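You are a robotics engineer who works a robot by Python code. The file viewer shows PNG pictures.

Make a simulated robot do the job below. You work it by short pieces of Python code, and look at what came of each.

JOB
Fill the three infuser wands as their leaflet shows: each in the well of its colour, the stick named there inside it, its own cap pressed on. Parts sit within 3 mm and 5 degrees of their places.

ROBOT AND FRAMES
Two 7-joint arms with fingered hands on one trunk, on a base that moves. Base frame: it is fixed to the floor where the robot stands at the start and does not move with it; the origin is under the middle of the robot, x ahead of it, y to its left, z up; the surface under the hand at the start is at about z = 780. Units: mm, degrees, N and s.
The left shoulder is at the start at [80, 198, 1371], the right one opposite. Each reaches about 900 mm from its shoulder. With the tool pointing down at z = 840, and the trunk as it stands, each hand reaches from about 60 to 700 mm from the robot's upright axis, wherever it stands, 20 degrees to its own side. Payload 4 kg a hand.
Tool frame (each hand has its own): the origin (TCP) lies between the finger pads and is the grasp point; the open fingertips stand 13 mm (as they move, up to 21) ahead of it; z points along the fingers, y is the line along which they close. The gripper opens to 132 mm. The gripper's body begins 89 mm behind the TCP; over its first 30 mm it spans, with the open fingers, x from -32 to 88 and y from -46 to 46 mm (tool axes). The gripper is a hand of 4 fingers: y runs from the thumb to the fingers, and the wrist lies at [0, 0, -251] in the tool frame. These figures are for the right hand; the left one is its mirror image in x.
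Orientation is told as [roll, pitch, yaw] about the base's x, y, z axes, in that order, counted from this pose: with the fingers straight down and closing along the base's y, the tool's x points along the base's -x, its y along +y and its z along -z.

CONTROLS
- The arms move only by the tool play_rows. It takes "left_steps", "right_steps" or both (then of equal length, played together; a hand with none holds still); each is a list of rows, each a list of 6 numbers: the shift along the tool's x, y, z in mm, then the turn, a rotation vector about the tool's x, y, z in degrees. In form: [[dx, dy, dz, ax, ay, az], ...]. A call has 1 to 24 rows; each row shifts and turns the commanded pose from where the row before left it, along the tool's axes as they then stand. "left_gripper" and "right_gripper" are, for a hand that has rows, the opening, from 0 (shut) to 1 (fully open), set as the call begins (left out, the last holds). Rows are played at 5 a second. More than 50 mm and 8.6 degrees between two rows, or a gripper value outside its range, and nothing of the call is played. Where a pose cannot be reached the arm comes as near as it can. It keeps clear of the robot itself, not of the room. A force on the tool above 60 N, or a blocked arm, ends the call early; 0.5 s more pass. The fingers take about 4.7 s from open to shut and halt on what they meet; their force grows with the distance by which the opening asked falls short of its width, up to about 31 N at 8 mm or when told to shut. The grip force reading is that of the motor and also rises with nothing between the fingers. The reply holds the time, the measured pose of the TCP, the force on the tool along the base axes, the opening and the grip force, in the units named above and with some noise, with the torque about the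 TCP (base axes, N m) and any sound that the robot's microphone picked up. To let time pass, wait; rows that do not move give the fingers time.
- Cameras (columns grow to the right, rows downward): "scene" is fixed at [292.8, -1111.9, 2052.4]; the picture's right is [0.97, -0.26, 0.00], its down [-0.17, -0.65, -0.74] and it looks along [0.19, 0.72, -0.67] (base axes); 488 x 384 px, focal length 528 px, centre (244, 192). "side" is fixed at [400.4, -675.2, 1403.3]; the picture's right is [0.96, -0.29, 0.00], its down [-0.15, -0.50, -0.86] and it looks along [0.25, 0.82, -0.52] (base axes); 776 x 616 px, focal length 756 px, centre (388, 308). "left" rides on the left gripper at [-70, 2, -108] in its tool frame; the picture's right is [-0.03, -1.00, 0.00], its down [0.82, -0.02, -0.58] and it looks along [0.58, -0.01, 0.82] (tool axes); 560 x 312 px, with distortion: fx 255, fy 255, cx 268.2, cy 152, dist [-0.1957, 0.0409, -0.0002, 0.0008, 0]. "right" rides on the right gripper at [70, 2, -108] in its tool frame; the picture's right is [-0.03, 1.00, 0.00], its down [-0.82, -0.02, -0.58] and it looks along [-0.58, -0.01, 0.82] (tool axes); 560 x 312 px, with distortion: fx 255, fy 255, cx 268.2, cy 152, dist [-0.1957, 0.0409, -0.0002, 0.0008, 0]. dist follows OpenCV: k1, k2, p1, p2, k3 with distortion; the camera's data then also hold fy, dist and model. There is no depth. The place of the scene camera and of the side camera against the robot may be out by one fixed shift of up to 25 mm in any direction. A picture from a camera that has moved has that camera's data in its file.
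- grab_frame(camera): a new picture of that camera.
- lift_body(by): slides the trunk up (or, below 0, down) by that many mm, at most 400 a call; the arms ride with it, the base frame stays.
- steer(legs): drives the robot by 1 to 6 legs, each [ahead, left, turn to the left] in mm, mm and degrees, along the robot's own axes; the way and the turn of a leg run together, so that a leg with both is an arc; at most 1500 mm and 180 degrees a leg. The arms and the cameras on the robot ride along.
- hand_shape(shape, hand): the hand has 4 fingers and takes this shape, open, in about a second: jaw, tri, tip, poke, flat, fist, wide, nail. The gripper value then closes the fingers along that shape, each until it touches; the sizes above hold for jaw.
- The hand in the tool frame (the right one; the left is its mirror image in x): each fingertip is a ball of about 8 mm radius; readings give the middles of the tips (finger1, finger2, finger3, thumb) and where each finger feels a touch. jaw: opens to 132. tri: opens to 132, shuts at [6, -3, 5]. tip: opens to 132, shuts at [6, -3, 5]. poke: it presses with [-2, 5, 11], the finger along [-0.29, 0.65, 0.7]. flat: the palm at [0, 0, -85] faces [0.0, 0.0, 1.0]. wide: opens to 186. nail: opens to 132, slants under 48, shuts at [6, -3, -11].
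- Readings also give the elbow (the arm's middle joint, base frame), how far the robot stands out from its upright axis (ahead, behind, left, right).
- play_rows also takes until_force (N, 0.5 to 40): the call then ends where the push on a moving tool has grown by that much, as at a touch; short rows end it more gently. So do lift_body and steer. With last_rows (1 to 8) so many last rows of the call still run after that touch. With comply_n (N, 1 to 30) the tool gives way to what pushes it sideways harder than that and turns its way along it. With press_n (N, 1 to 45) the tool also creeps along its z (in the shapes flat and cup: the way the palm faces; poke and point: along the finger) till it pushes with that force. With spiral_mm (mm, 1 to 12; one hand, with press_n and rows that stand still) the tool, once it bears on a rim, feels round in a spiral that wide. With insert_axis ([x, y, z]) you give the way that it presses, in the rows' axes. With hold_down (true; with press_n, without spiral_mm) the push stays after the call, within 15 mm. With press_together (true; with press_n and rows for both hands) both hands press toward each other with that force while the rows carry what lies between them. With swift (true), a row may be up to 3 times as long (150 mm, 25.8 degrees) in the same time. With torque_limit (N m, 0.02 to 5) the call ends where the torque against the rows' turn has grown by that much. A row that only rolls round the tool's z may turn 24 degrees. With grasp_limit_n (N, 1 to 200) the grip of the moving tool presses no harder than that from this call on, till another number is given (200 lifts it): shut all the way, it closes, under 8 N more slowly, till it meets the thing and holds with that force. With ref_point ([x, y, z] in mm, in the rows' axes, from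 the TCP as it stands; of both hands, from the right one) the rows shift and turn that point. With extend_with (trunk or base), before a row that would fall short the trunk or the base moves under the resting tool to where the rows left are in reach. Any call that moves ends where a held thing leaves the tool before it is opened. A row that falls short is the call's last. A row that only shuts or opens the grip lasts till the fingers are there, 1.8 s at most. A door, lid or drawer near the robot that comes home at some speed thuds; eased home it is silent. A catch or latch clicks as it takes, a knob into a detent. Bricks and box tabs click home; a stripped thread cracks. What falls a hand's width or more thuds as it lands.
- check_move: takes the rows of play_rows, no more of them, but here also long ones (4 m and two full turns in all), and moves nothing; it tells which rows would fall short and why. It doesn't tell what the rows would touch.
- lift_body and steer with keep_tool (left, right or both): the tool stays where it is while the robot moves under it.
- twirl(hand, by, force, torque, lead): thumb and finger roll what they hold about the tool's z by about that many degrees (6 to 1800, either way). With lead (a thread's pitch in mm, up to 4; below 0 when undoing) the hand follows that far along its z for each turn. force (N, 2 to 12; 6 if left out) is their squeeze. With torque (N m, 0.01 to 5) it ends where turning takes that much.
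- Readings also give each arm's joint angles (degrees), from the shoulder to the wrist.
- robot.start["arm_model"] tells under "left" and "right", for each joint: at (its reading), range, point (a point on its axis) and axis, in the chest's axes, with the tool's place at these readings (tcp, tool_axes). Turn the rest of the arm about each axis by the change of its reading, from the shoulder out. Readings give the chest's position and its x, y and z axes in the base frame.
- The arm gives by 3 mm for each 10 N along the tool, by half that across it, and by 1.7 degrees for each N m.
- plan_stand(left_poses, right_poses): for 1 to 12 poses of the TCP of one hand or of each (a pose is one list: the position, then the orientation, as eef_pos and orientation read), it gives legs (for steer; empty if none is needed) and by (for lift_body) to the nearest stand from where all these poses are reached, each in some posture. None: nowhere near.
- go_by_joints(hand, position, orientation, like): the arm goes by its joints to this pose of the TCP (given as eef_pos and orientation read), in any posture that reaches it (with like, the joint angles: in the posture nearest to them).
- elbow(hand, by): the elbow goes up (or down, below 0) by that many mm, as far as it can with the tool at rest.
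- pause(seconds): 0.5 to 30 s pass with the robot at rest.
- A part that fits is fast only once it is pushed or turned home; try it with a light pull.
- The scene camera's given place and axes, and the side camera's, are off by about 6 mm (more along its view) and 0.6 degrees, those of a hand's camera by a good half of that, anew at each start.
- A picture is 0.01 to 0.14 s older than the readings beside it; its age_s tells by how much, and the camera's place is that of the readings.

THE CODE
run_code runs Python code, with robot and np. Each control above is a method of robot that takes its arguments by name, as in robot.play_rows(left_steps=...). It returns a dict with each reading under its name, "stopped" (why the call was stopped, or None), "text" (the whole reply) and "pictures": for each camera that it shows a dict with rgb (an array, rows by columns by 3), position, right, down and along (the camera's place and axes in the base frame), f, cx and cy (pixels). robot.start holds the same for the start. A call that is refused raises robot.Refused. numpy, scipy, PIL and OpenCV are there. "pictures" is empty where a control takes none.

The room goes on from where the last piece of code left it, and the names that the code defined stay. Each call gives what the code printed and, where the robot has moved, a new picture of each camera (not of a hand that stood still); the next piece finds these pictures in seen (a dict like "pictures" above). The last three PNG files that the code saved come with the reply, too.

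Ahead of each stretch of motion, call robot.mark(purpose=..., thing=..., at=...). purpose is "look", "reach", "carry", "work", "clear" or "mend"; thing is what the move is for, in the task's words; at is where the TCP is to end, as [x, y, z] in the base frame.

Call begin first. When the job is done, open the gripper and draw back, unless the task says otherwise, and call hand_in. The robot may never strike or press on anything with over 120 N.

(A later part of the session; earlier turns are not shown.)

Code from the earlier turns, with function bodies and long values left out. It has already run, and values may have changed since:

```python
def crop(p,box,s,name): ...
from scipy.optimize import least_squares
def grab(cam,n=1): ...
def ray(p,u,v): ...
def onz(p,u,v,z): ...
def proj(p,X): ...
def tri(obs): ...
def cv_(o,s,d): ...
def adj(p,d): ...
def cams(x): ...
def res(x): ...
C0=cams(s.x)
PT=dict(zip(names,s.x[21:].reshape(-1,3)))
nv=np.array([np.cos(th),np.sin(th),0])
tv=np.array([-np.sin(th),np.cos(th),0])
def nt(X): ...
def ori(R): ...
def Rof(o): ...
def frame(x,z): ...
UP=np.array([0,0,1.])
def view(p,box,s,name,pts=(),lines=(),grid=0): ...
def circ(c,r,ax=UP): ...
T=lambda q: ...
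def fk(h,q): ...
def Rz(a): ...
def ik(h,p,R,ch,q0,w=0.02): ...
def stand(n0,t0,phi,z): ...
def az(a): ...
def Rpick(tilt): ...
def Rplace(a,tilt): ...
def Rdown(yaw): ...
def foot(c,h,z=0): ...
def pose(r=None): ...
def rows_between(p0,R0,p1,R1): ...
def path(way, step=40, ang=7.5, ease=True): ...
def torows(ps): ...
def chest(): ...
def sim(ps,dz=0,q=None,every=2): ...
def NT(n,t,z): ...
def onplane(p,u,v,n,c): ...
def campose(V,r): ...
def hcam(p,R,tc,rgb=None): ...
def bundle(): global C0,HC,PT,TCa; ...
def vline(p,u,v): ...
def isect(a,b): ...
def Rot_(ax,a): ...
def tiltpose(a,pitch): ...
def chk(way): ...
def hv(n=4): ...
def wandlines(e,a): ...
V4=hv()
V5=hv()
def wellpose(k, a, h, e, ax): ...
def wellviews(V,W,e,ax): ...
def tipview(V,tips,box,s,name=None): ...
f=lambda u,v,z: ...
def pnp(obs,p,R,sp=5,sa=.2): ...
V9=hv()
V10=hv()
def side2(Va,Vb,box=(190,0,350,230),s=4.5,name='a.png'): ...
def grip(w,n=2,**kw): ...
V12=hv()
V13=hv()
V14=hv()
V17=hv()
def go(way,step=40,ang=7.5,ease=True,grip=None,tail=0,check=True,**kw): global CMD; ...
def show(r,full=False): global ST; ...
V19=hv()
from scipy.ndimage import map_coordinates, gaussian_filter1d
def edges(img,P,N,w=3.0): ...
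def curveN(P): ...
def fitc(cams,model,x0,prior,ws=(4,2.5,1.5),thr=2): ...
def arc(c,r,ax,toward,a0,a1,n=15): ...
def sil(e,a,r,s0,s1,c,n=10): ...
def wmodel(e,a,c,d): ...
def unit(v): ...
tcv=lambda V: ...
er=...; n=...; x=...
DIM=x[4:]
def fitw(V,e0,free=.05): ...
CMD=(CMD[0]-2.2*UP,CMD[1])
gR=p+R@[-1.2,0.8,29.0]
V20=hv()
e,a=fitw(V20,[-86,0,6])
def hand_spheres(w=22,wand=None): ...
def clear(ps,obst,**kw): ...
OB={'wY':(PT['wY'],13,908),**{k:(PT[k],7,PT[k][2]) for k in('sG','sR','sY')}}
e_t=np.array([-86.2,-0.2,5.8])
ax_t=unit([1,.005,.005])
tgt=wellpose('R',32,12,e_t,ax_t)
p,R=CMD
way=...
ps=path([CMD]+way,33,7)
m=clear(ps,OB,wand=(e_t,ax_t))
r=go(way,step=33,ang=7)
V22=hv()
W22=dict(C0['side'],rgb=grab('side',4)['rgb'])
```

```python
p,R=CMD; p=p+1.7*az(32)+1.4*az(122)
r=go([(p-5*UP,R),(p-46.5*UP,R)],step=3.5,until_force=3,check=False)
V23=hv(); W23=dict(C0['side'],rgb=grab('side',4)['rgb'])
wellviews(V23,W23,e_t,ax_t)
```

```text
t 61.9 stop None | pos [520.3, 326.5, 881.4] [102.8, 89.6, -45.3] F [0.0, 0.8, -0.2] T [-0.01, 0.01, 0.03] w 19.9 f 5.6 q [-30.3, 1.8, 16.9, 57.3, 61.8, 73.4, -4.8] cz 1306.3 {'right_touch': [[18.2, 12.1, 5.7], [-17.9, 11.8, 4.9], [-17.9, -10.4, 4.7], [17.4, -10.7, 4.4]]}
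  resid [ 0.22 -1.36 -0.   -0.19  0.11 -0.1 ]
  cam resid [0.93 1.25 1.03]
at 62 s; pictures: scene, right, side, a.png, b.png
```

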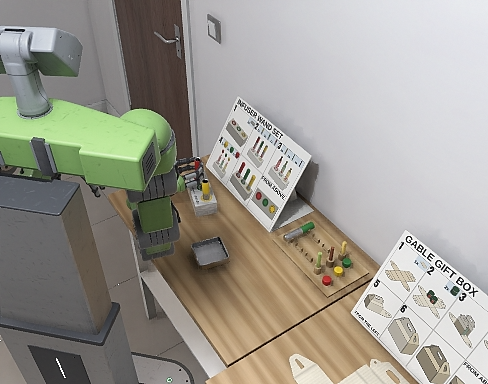

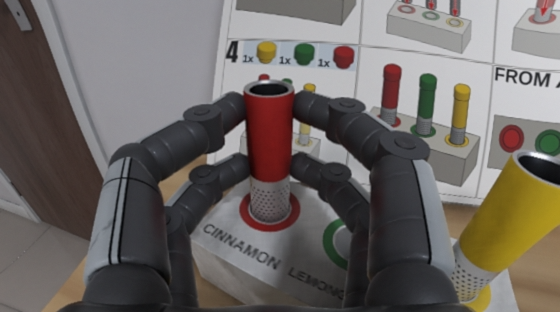

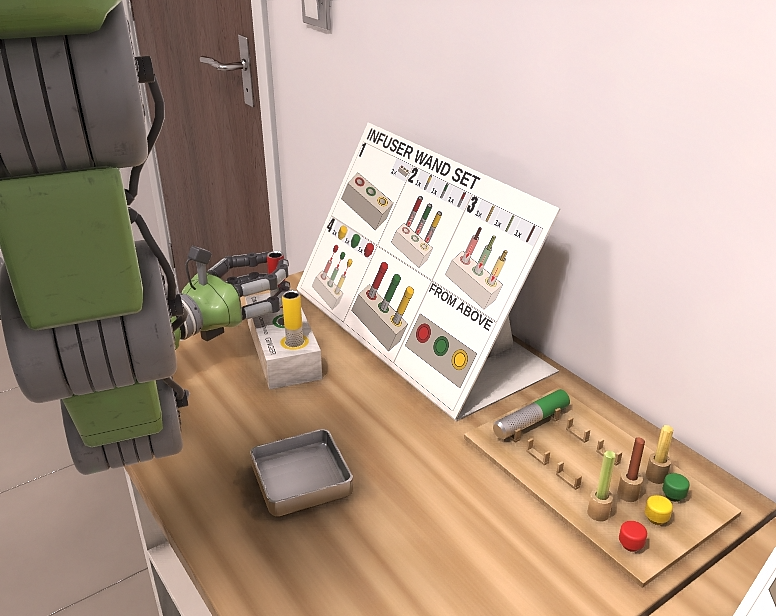

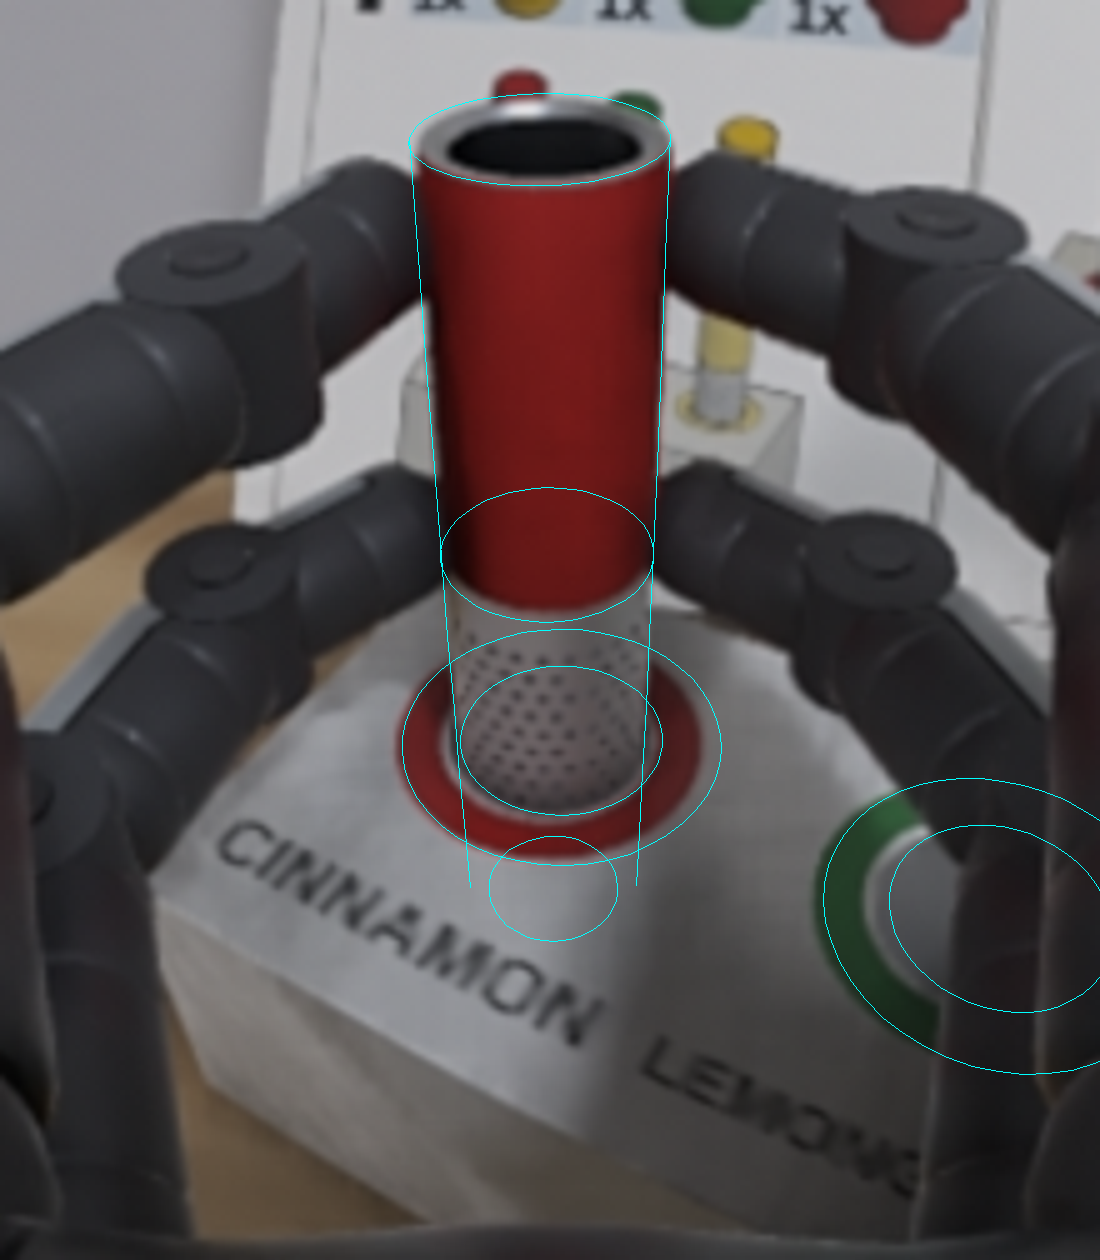

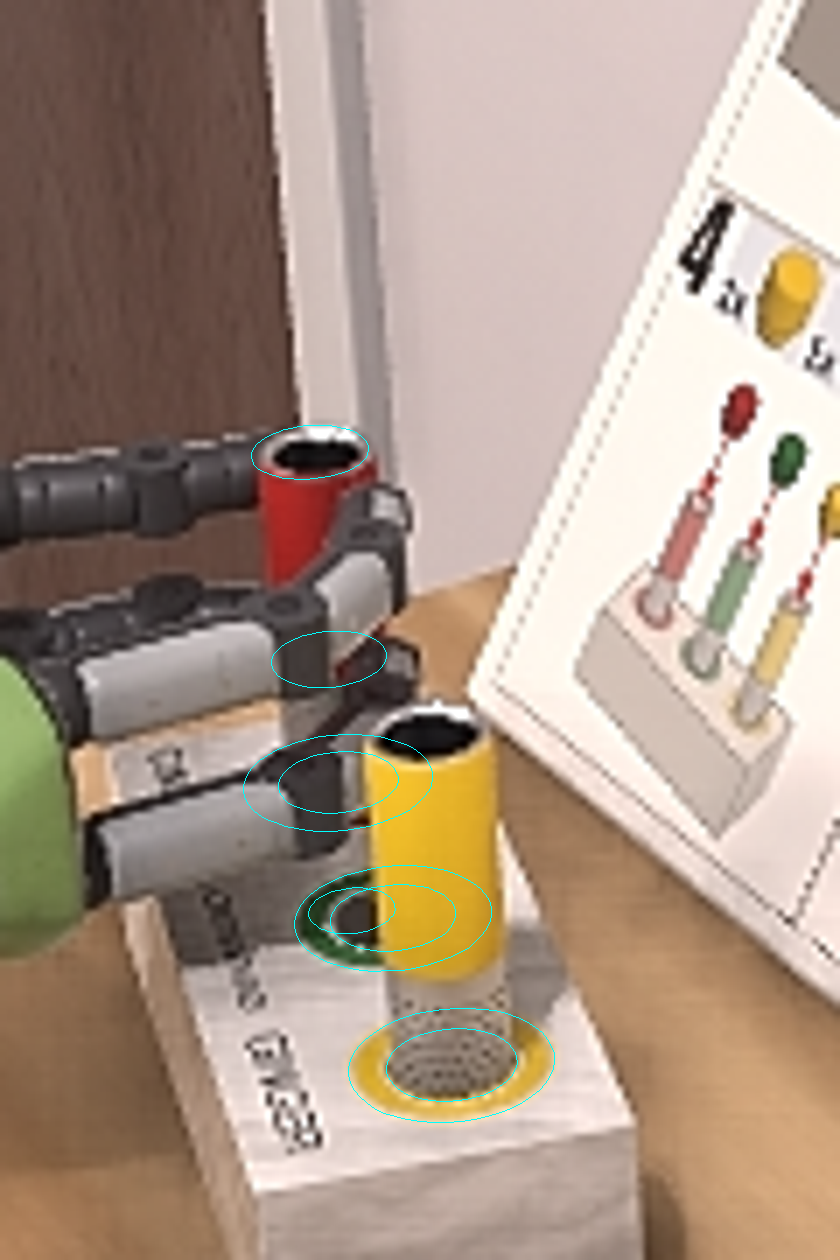

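```python
p,R=CMD
r=go([(p-1.5*UP,R)],check=False)
p,R=CMD
robot.mark(purpose='clear',thing='red infuser wand',at=list(map(float,p-30*az(32)+60*UP)))
r=grip(31,1)
V24=hv(); fitw(V24,[-86,0,6])
OB['wR']=(PT['wR'],13,908)
RgG=Rot_(nv,12)@Rpick(0); gG=NT(779,-254.2,803.8)-6.3*RgG[:,2]
way0=[(p-22*az(32)+16*UP,R),(p-30*az(32)+60*UP,R)]
way=[(NT(570,70,975),tiltpose(29,10)),(NT(625,-90,965),tiltpose(23,38)),(NT(705,-235,925),tiltpose(19,70)),(gG-75*RgG[:,2]-10*nv,RgG),(gG-32*RgG[:,2],RgG)]
assert clear(path([way0[-1]]+way),OB,w=31)>5
r=go(way0,step=25)
V25=hv()
robot.mark(purpose='reach',thing='green infuser wand',at=list(map(float,gG)))
r=go(way,step=38,ang=7.5)
V26=hv(); e,a=fitw(V26,[-86,0,38])
view(tcv(V26),(190,40,350,240),5,'a.png',lines=wmodel(e,a,TCa,DIM))
```

```text
t 62.5 stop None | pos [521.8, 326.2, 880.0] [103.0, 89.7, -44.9] F [-1.2, 0.4, -0.1] T [0.0, 0.02, 0.01] w 19.9 f 5.7 q [-30.3, 2.0, 16.6, 57.0, 61.7, 73.4, -4.4] cz 1306.3 {'right_touch': [[17.6, 11.8, 5.3], [-17.6, 12.5, 5.6], [-18.1, -10.9, 5.0], [18.1, -10.7, 4.4]]}
  resid [ 1.72 -1.66  0.1  -0.12  0.18  0.1 ]
t 63.7 stop None | pos [521.9, 326.2, 879.9] [104.1, 89.6, -43.9] F [0.1, -0.3, 0.5] T [-0.01, 0.0, 0.01] w 29.5 f 0.0 q [-30.3, 2.0, 16.6, 56.9, 61.6, 73.4, -4.4] cz 1306.3 {'right_mean force': [-0.05, 0.09, -0.08]}
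  tips [[17.6, 22.8, 6.2], [-18.1, 23.1, 5.3], [-18.1, -22.9, 5.2], [18.1, -23.5, 4.9]]
  cam resid [1.73 0.95 1.23]
e [-87.85  -0.44   3.09] ax deg [0.38 1.86] at x=0 [0.   0.14 5.95] 0.24 87
{'wY': 31.4, 'sG': 87.2, 'sR': 73.3, 'sY': 75.1, 'wR': 19.9, 'leaf': 21.8, 'wall': 10.0}
t 65.0 stop None | pos [493.7, 309.5, 940.7] [93.7, 89.6, -54.3] F [-0.4, 0.0, -0.1] T [0.0, 0.02, -0.02] w 29.8 f 0.0 q [-34.5, -7.7, 25.5, 69.5, 66.9, 77.3, -19.2] cz 1306.3 {}
  resid [-0.94 -2.46  0.8  -0.23  0.16 -0.  ]
  cam resid [ 1.97 -0.35  1.43]
t 69.9 stop None | pos [821.3, 0.3, 842.6] [-11.9, 0.0, -161.0] F [0.5, 0.6, 0.2] T [-0.04, 0.0, 0.05] w 29.8 f 0.1 q [47.7, 23.0, 27.6, 49.2, 148.5, 124.6, -135.2] cz 1306.9 {}
  resid [-0.63 -2.57  1.34 -0.09 -0.03  0.2 ]
  cam resid [-1.55  0.04  1.34]
e [-85.31  -1.65  38.44] ax deg [0.8  0.65] at x=0 [ 0.   -0.46 39.41] 0.24 102
at 70 s; pictures: scene, right, side, a.png
```

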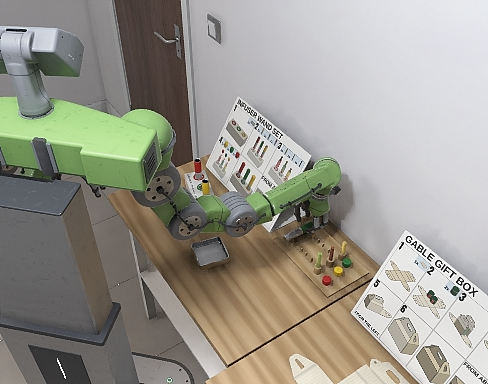

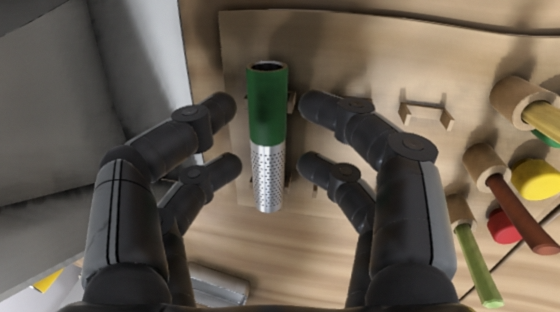

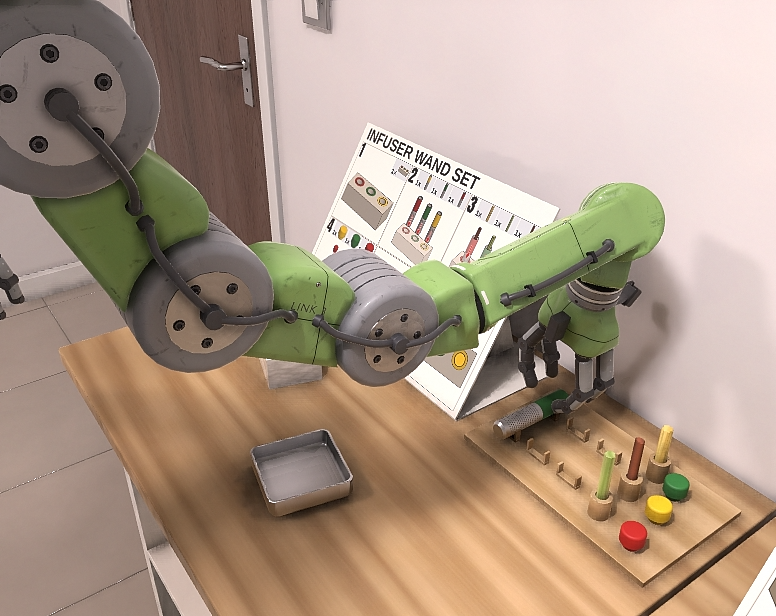

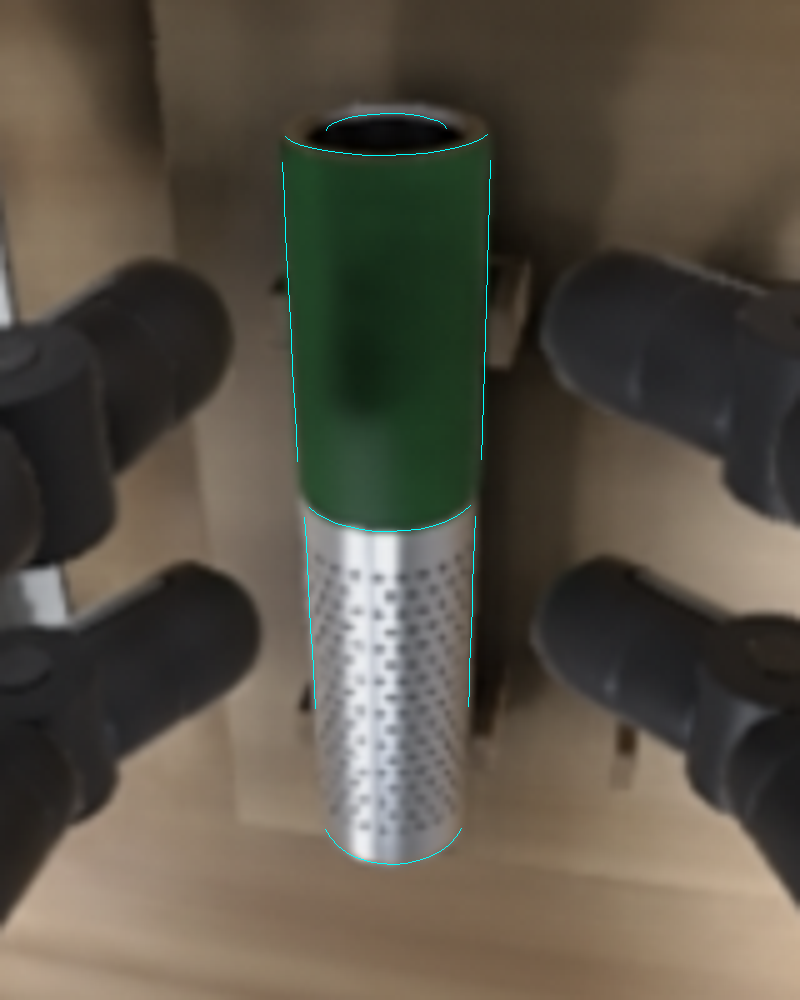

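```python
CMD=(CMD[0]+[0,-0.6,0.6],CMD[1]); p,R=CMD
gG=p+R@[0.5,-0.6,33.0]
r=go([(gG,R)],step=8,until_force=5,check=False)
V27=hv(); e,a=fitw(V27,[-86,0,6])
if not r['stopped'] and abs((e-a*e[0])[2]-6.3)<1.5:
    r=grip(0,2,grasp_limit_n=6)
    V28=hv(); e_t,ax_t=fitw(V28,[-86,0,6]); side2(V27,V28,(190,40,350,270))
```

```text
t 71.9 stop None | pos [822.1, 8.8, 810.3] [-11.8, 0.0, -161.0] F [-0.7, 0.2, -1.1] T [-0.02, 0.0, -0.03] w 29.8 f 0.1 q [46.9, 25.2, 22.4, 47.2, 152.8, 116.8, -131.0] cz 1306.9 {}
  resid [ 2.1  -0.68  0.59 -0.19 -0.06  0.2 ]
  cam resid [0.48 1.23 0.3 ]
e [-86.92  -0.9    5.73] ax deg [0.71 0.4 ] at x=0 [0.   0.18 6.34] 0.32 100
t 73.0 stop None | pos [822.0, 8.6, 809.8] [-11.9, 0.0, -161.0] F [0.1, 0.5, 0.2] T [0.01, -0.04, 0.0] w 19.5 f 6.0 q [46.9, 25.2, 22.4, 47.2, 152.8, 116.7, -131.0] cz 1306.9 {'right_mean force': [-0.24, 0.34, 0.08], 'right_touch': [[18.3, 11.3, 5.0], [-17.9, 11.3, 5.1], [-18.5, -12.2, 4.9], [18.5, -11.2, 5.0]]}
  tips [[17.3, 16.8, 5.0], [-16.8, 16.0, 5.3], [-18.1, -18.6, 4.9], [17.9, -18.0, 5.1]]
  cam resid [1.08 1.33 0.3 ]
e [-86.98  -0.07   5.25] ax deg [0.02 0.37] at x=0 [ 0.   -0.03  5.81] 0.36 99
at 73 s; pictures: scene, right, side, a.png
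```

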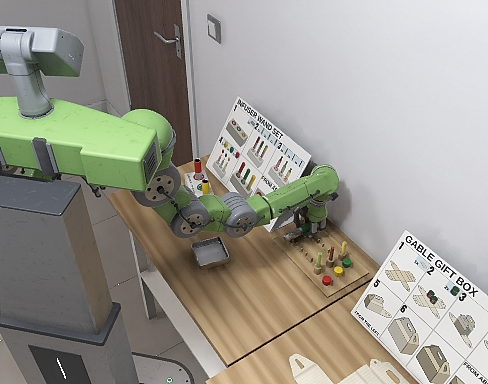

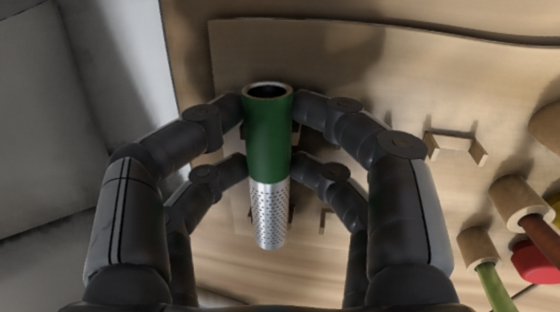

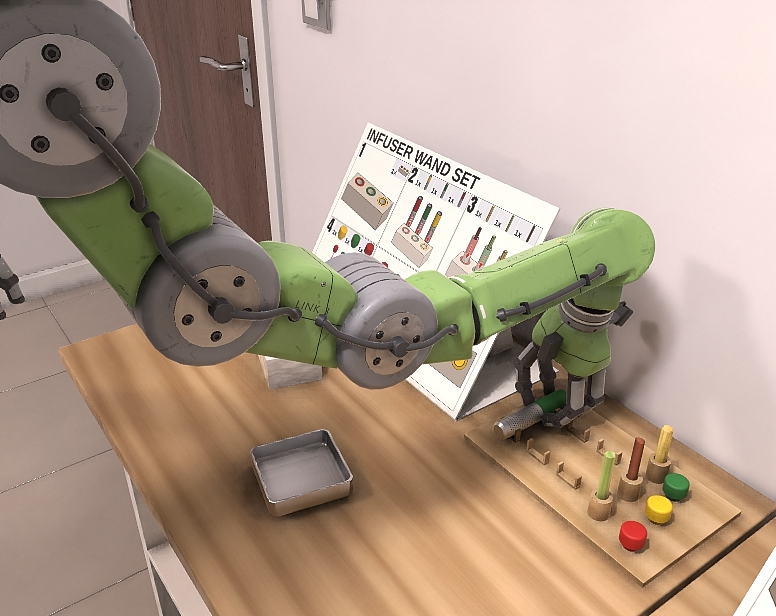

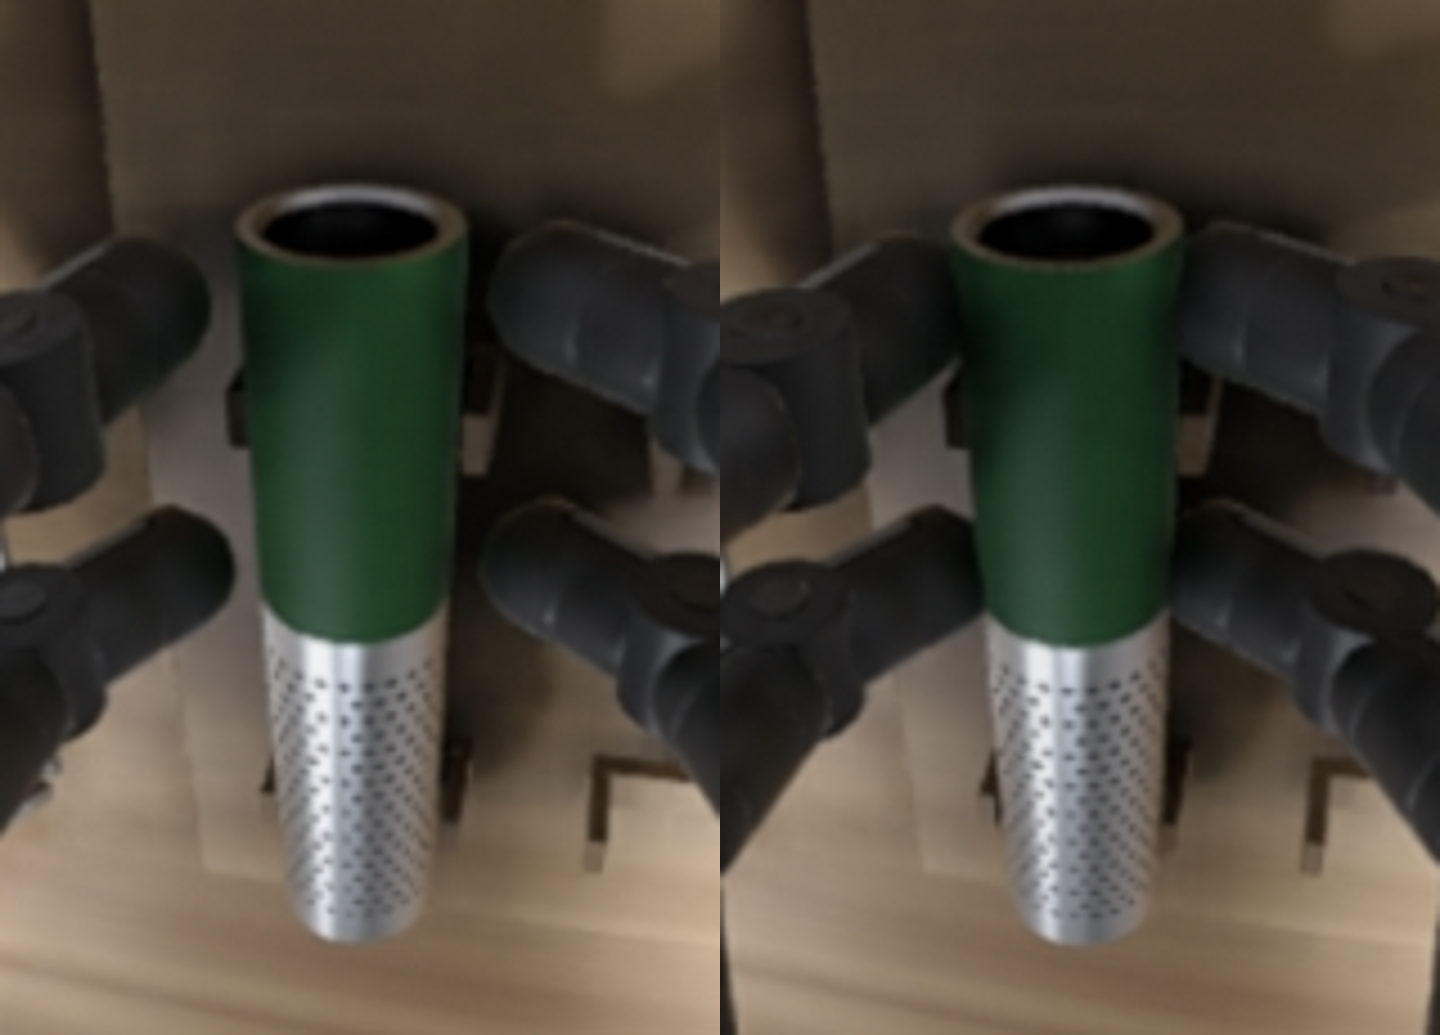

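```python
e_t=np.array([-86.8,-0.1,5.6]); ax_t=unit([1,0,.003])
tgt=wellpose('G',3,12,e_t,ax_t); tgt=(tgt[0]+[0.3,1.0,0],tgt[1]); p,R=CMD
way=[(p+14*UP-1*tv,R),(p+55*UP-8*tv-10*nv,R),(NT(705,-195,930),tiltpose(18,68)),(NT(635,-50,992),tiltpose(14,34)),(NT(605,45,1012),tiltpose(7,11)),(tgt[0]+62*UP,tgt[1]),tgt]
ps=path([CMD]+way,33,7); print(len(ps)); low=(tgt[0]-48*UP,tgt[1]); m=clear(ps+[low],OB,wand=(e_t,ax_t))
back=[low,(low[0]-22*az(3)+16*UP,low[1]),(low[0]-30*az(3)+60*UP,low[1])]; clear(back,OB,w=31)
chk(way+back); sim([tgt]+back,q=np.array([-35,0,20,60,60,100,-15.]),every=1)
assert m>3
robot.mark(purpose='carry',thing='green infuser wand',at=list(map(float,low[0])))
r=go(way,step=33,ang=7)
V29=hv(); W29=dict(C0['side'],rgb=grab('side',4)['rgb']); fitw(V29,[-86,0,6])
wellviews(V29,W29,e_t,ax_t)
```

```text
20
{'wY': 8.8, 'sG': 89.9, 'sR': 77.9, 'sY': 79.6, 'wR': 9.6, 'leaf': 5.6, 'wall': 9.7}
{'wY': 8.3, 'sG': 472.9, 'sR': 490.3, 'sY': 509.9, 'wR': 8.9, 'leaf': 112.2, 'wall': 288.6}
every row is in reach
0 [580.  89. 928.] cam [ 460.  123. 1021.] wr [339. 158. 928.] el [ 282. -130. 1019.] [-35.  13.  18.  48.  52. 116. -28.] 0.0
1 [580.  89. 880.] cam [460. 123. 973.] wr [339. 158. 880.] el [ 287. -108. 1025.] [-35.  22.   9.  37.  53. 116. -17.] 0.0
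2 [559.  95. 896.] cam [439. 129. 989.] wr [318. 164. 896.] el [ 277. -113. 1024.] [-37.  19.  12.  41.  51. 120. -23.] 0.0
3 [552.  97. 940.] cam [ 431.  131. 1033.] wr [310. 166. 940.] el [ 272. -128. 1020.] [-38.  13.  20.  49.  49. 122. -34.] 0.0
t 77.8 stop None | pos [522.1, 272.7, 927.2] [-169.9, 89.6, 13.3] F [0.4, -0.3, 0.1] T [0.0, -0.04, 0.01] w 19.5 f 6.1 q [-34.5, 15.3, 12.3, 52.9, 51.6, 116.1, -29.1] cz 1306.9 {'right_touch': [[18.0, 11.1, 4.3], [-18.6, 12.5, 4.9], [-17.8, -11.6, 5.6], [19.4, -12.5, 5.5]]}
  resid [ 1.35  1.19 -1.28  0.08 -0.22  0.2 ]
  cam resid [2.   1.62 1.15]
e [-87.06   0.57   4.52] ax deg [-0.47  0.86] at x=0 [ 0.   -0.14  5.82] 0.3 98
at 78 s; pictures: scene, right, side, a.png, b.png
```

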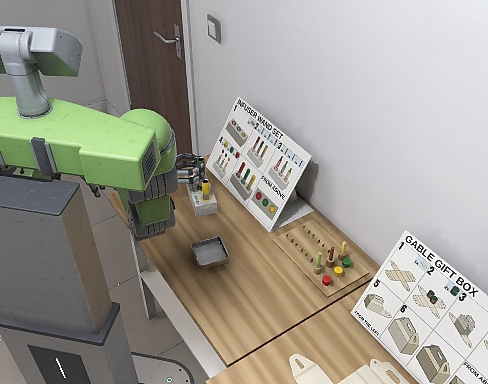

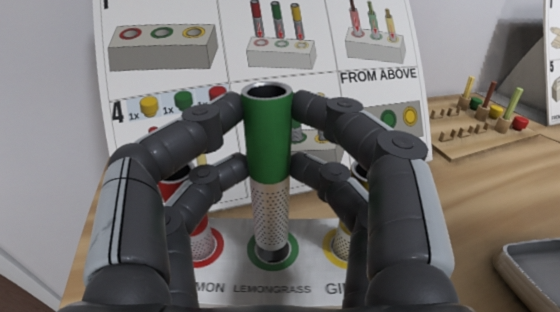

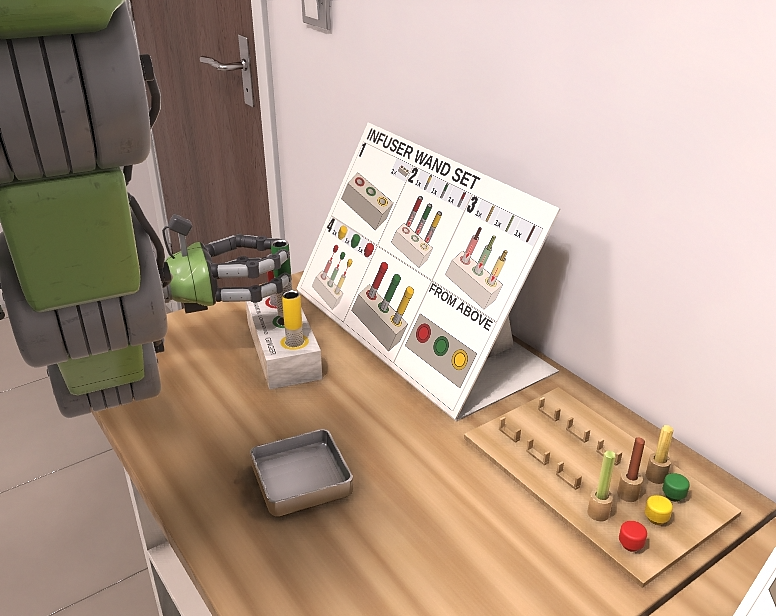

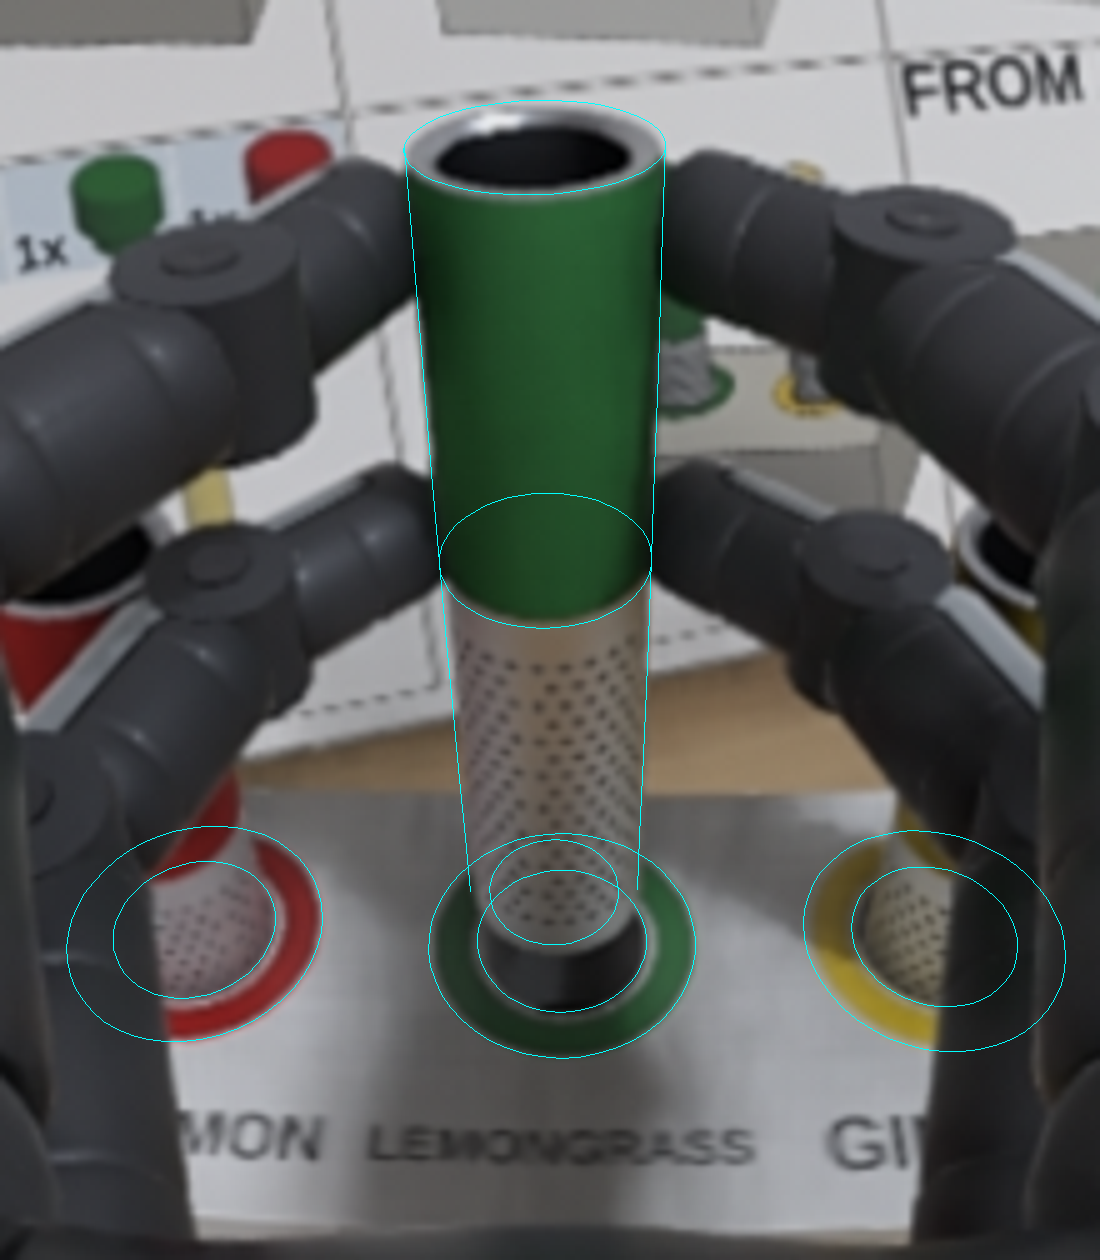

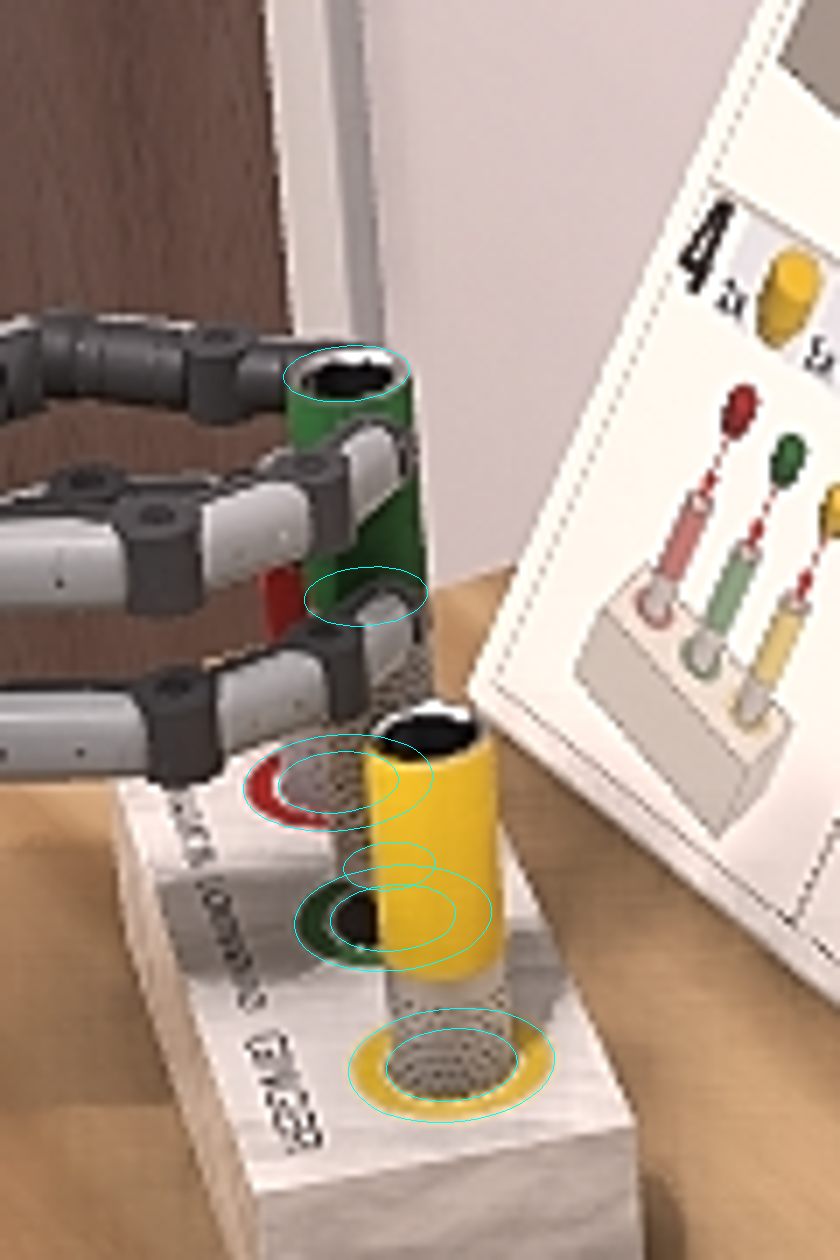

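```python
p,R=CMD; p=p+[-0.7,-1.0,0]
r=go([(p-5*UP,R),(p-48*UP,R)],step=3.5,until_force=3,check=False)
V30=hv(); W30=dict(C0['side'],rgb=grab('side',4)['rgb']); fitw(V30,[-86,0,6])
wellviews(V30,W30,e_t,ax_t)
```

```text
t 81.2 stop None | pos [520.5, 270.4, 880.0] [-165.6, 89.6, 17.5] F [0.0, 1.1, 0.0] T [0.01, -0.01, 0.0] w 19.5 f 6.7 q [-34.6, 22.2, 5.3, 42.2, 52.5, 116.0, -18.2] cz 1306.9 {'right_touch': [[18.4, 12.1, 5.1], [-18.1, 11.7, 3.6], [-18.8, -11.2, 4.9], [18.4, -11.7, 5.0]]}
  resid [ 0.45 -0.11 -0.48  0.11 -0.21  0.1 ]
  cam resid [ 2.   -0.28 -0.55]
e [-87.11   0.07   4.57] ax deg [-0.14  0.95] at x=0 [ 0.   -0.14  6.02] 0.35 90
at 81 s; pictures: scene, right, side, a.png, b.png
```

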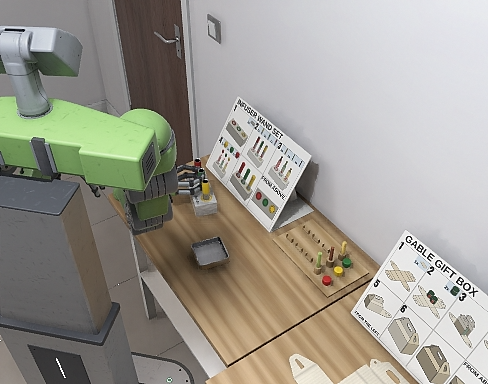

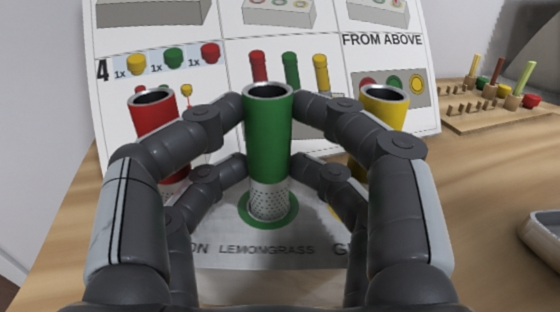

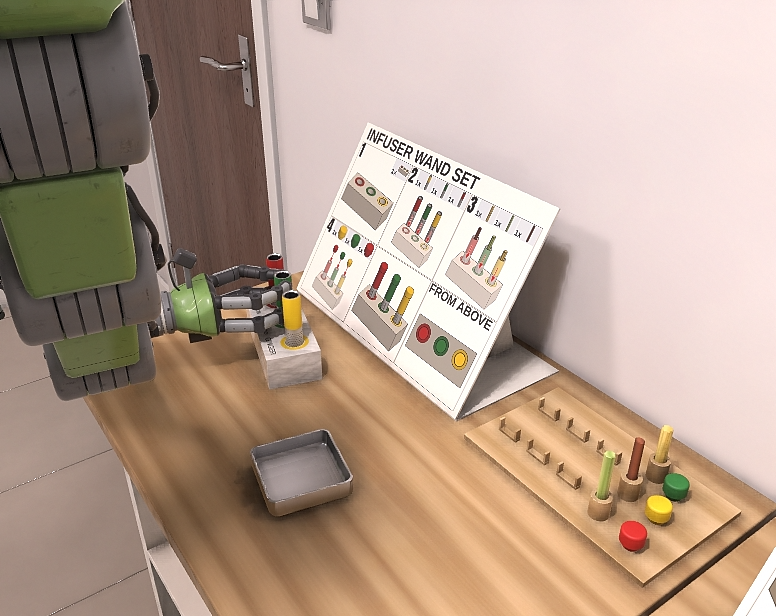

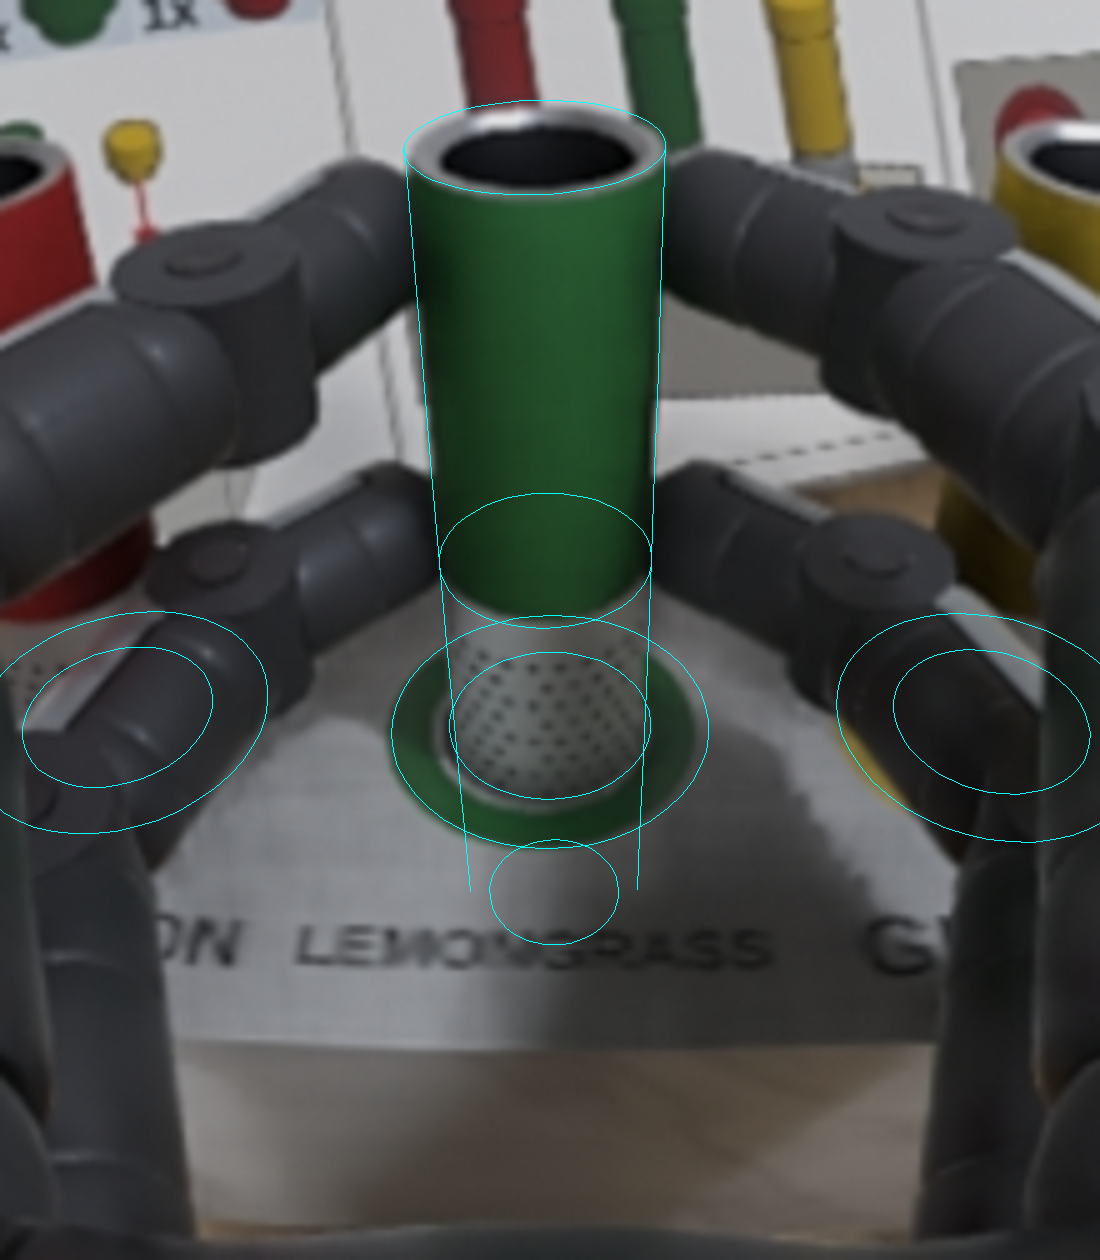

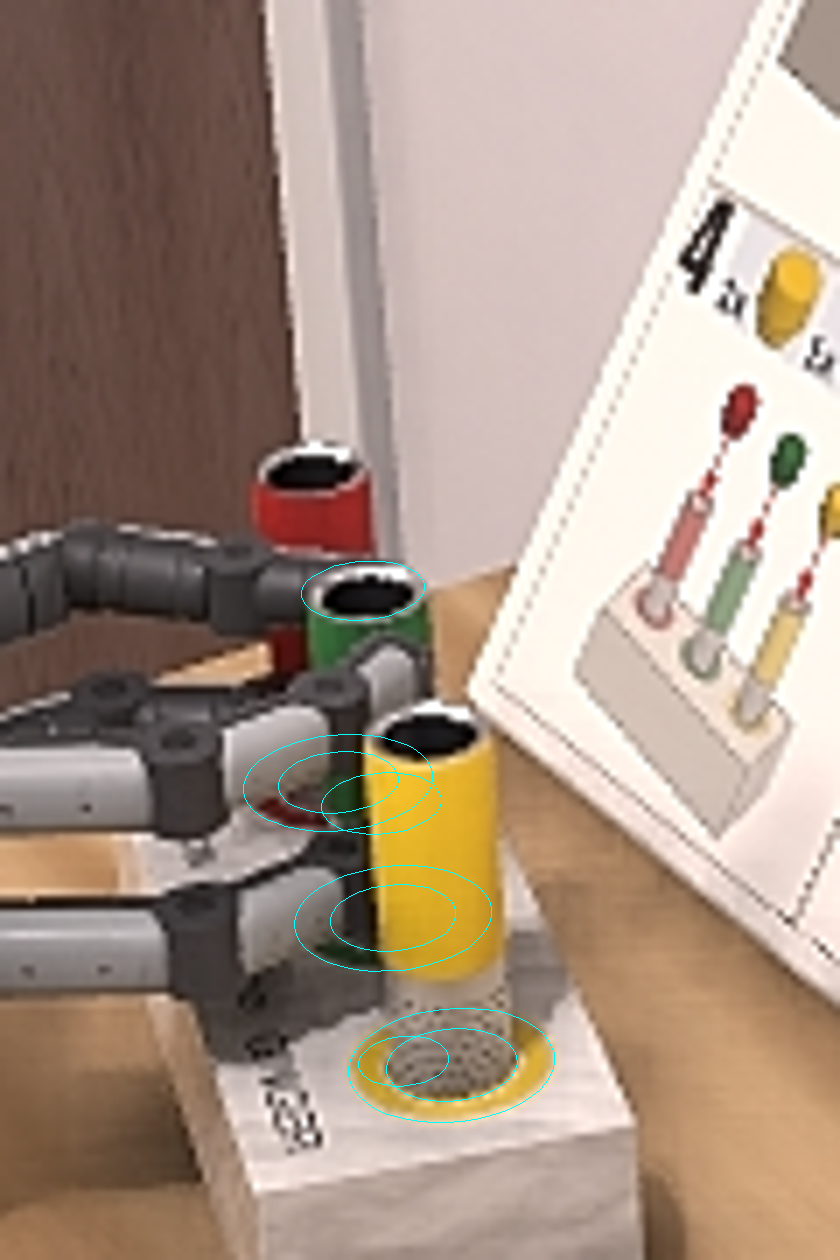

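```python
p,R=CMD
robot.mark(purpose='clear',thing='green infuser wand',at=list(map(float,p-30*az(3)+60*UP)))
r=grip(31,1)
OB['wG']=(PT['wG'],13,908)
way0=[(p-22*az(3)+16*UP,R),(p-30*az(3)+62*UP,R)]
r=go(way0,step=25)
V31=hv(); W31=dict(C0['side'],rgb=grab('side',4)['rgb'])
mid=(np.array([600,120,975.]),tiltpose(-55,84))
way=[(np.array([525,235,975.]),tiltpose(-8,25)),(np.array([565,175,985.]),tiltpose(-28,58)),mid]
ps=path([CMD]+way,40,8); print(len(ps)); m=clear(ps,OB,w=31); clear([mid,mid],OB,w=132)
rest=[(NT(670,-260,950),Rdown(65)),(PT['sG']+40*UP,Rdown(18.8))]
sim(path([CMD]+way+rest),every=3); chk(way+rest)
assert m>10
robot.mark(purpose='reach',thing='lemongrass stick',at=list(map(float,PT['sG']-4*UP)))
r=go(way,step=40,ang=8)
r=robot.hand_shape(shape='tri',hand='right'); show(r); print(r['right_fingertips'])
V32=hv()
crop(W31,(230,220,350,370),7,'a.png')
```

```text
t 82.5 stop None | pos [521.7, 269.7, 878.8] [-172.5, 89.6, 10.5] F [-0.2, -0.1, -0.6] T [-0.02, 0.01, 0.01] w 31.5 f 0.0 q [-34.6, 22.4, 5.1, 42.0, 52.6, 116.1, -18.0] cz 1306.9 {'right_mean force': [0.09, 0.25, -0.16]}
  tips [[17.2, 23.2, 5.0], [-18.6, 23.2, 5.2], [-17.7, -24.3, 5.5], [18.2, -22.7, 4.6]]
t 83.7 stop None | pos [490.5, 267.8, 942.9] [-172.6, 89.7, 10.5] F [0.3, 0.4, -0.1] T [-0.03, 0.0, 0.0] w 31.8 f 0.0 q [-38.5, 13.3, 15.1, 55.2, 48.7, 121.9, -35.4] cz 1306.9 {}
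  resid [ 0.41 -1.14  0.42  0.05 -0.12  0.1 ]
  cam resid [ 1.56 -0.41  1.15]
15
{'wY': 24.4, 'sG': 320.7, 'sR': 337.0, 'sY': 358.5, 'wR': 29.9, 'wG': 19.8, 'leaf': 121.8, 'wall': 219.4}
{'wY': 113.9, 'sG': 327.6, 'sR': 337.4, 'sY': 352.4, 'wR': 184.1, 'wG': 145.2, 'leaf': 79.7, 'wall': 179.3}
0 [551.  97. 942.] cam [ 430.  131. 1035.] wr [309. 165. 942.] el [ 271. -131. 1014.] [-38.  14.  15.  54.  49. 122. -35.] 0.0
3 [567.  68. 968.] cam [ 481.  103. 1094.] wr [ 346.  162. 1042.] el [ 282. -138. 1022.] [-34.   8.  26.  67.  58. 130. -54.] 0.0
6 [580.  29. 980.] cam [ 542.   51. 1130.] wr [ 411.  138. 1131.] el [ 307. -137. 1042.] [-25.   5.  38.  70.  60. 149. -72.] 0.0
9 [590. -12. 985.] cam [ 595.  -18. 1141.] wr [ 492.   87. 1194.] el [ 334. -156. 1092.] [-13.  -5.  67.  54.  68. 164. -79.] 0.0
12 [599. -49. 981.] cam [ 619.  -95. 1128.] wr [ 556.   16. 1220.] el [ 349. -187. 1119.] [ -0. -11.  81.  46.  86. 164. -67.] 0.0
15 [610. -92. 973.] cam [ 625. -171. 1107.] wr [ 605.  -69. 1223.] el [ 357. -219. 1119.] [ 13. -16.  85.  47. 100. 164. -57.] 0.0
18 [ 634. -155.  965.] cam [ 615. -239. 1095.] wr [ 633. -141. 1216.] el [ 363. -241. 1109.] [ 24. -17.  82.  52. 102. 164. -44.] 0.0
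21 [ 660. -228.  955.] cam [ 609. -303. 1082.] wr [ 661. -224. 1206.] el [ 377. -265. 1096.] [ 36. -13.  75.  56. 105. 164. -33.] 0.0
24 [ 680. -299.  942.] cam [ 602. -351. 1067.] wr [ 680. -299. 1194.] el [ 394. -288. 1082.] [ 46.  -7.  65.  60. 106. 164. -20.] 0.0
27 [ 694. -371.  925.] cam [ 603. -389. 1050.] wr [ 694. -371. 1177.] el [ 412. -315. 1067.] [ 56.   3.  50.  65. 108. 162.  -5.] 0.0
29 [ 700. -408.  916.] cam [ 607. -408. 1041.] wr [ 700. -408. 1167.] el [ 422. -331. 1061.] [ 60.   9.  42.  67. 110. 159.   4.] 0.0
every row is in reach
t 87.2 stop None | pos [601.5, 119.5, 973.7] [0.0, 6.1, 125.0] F [-0.1, -0.4, -0.2] T [0.02, -0.04, 0.0] w 31.9 f 0.1 q [10.9, -14.9, 84.9, 46.8, 98.1, 165.0, -61.3] cz 1307.2 {}
  resid [ 1.5  -0.5  -1.3  -0.08 -0.06 -0.  ]
t 88.1 stop None | pos [601.6, 119.6, 973.8] [0.0, 6.1, 125.1] F [-0.1, -0.4, 0.4] T [0.02, 0.0, -0.01] w 123.3 f 0.1 q [10.9, -14.9, 84.9, 46.8, 98.1, 165.0, -61.3] cz 1307.2 {}
[[18.2, 72.4, 6.1], [-17.6, 72.3, 6.3], [-18.0, -73.0, 6.2], [19.3, -73.4, 4.8]]
  cam resid [1.36 0.71 0.28]
at 88 s; pictures: scene, right, side, a.png
```

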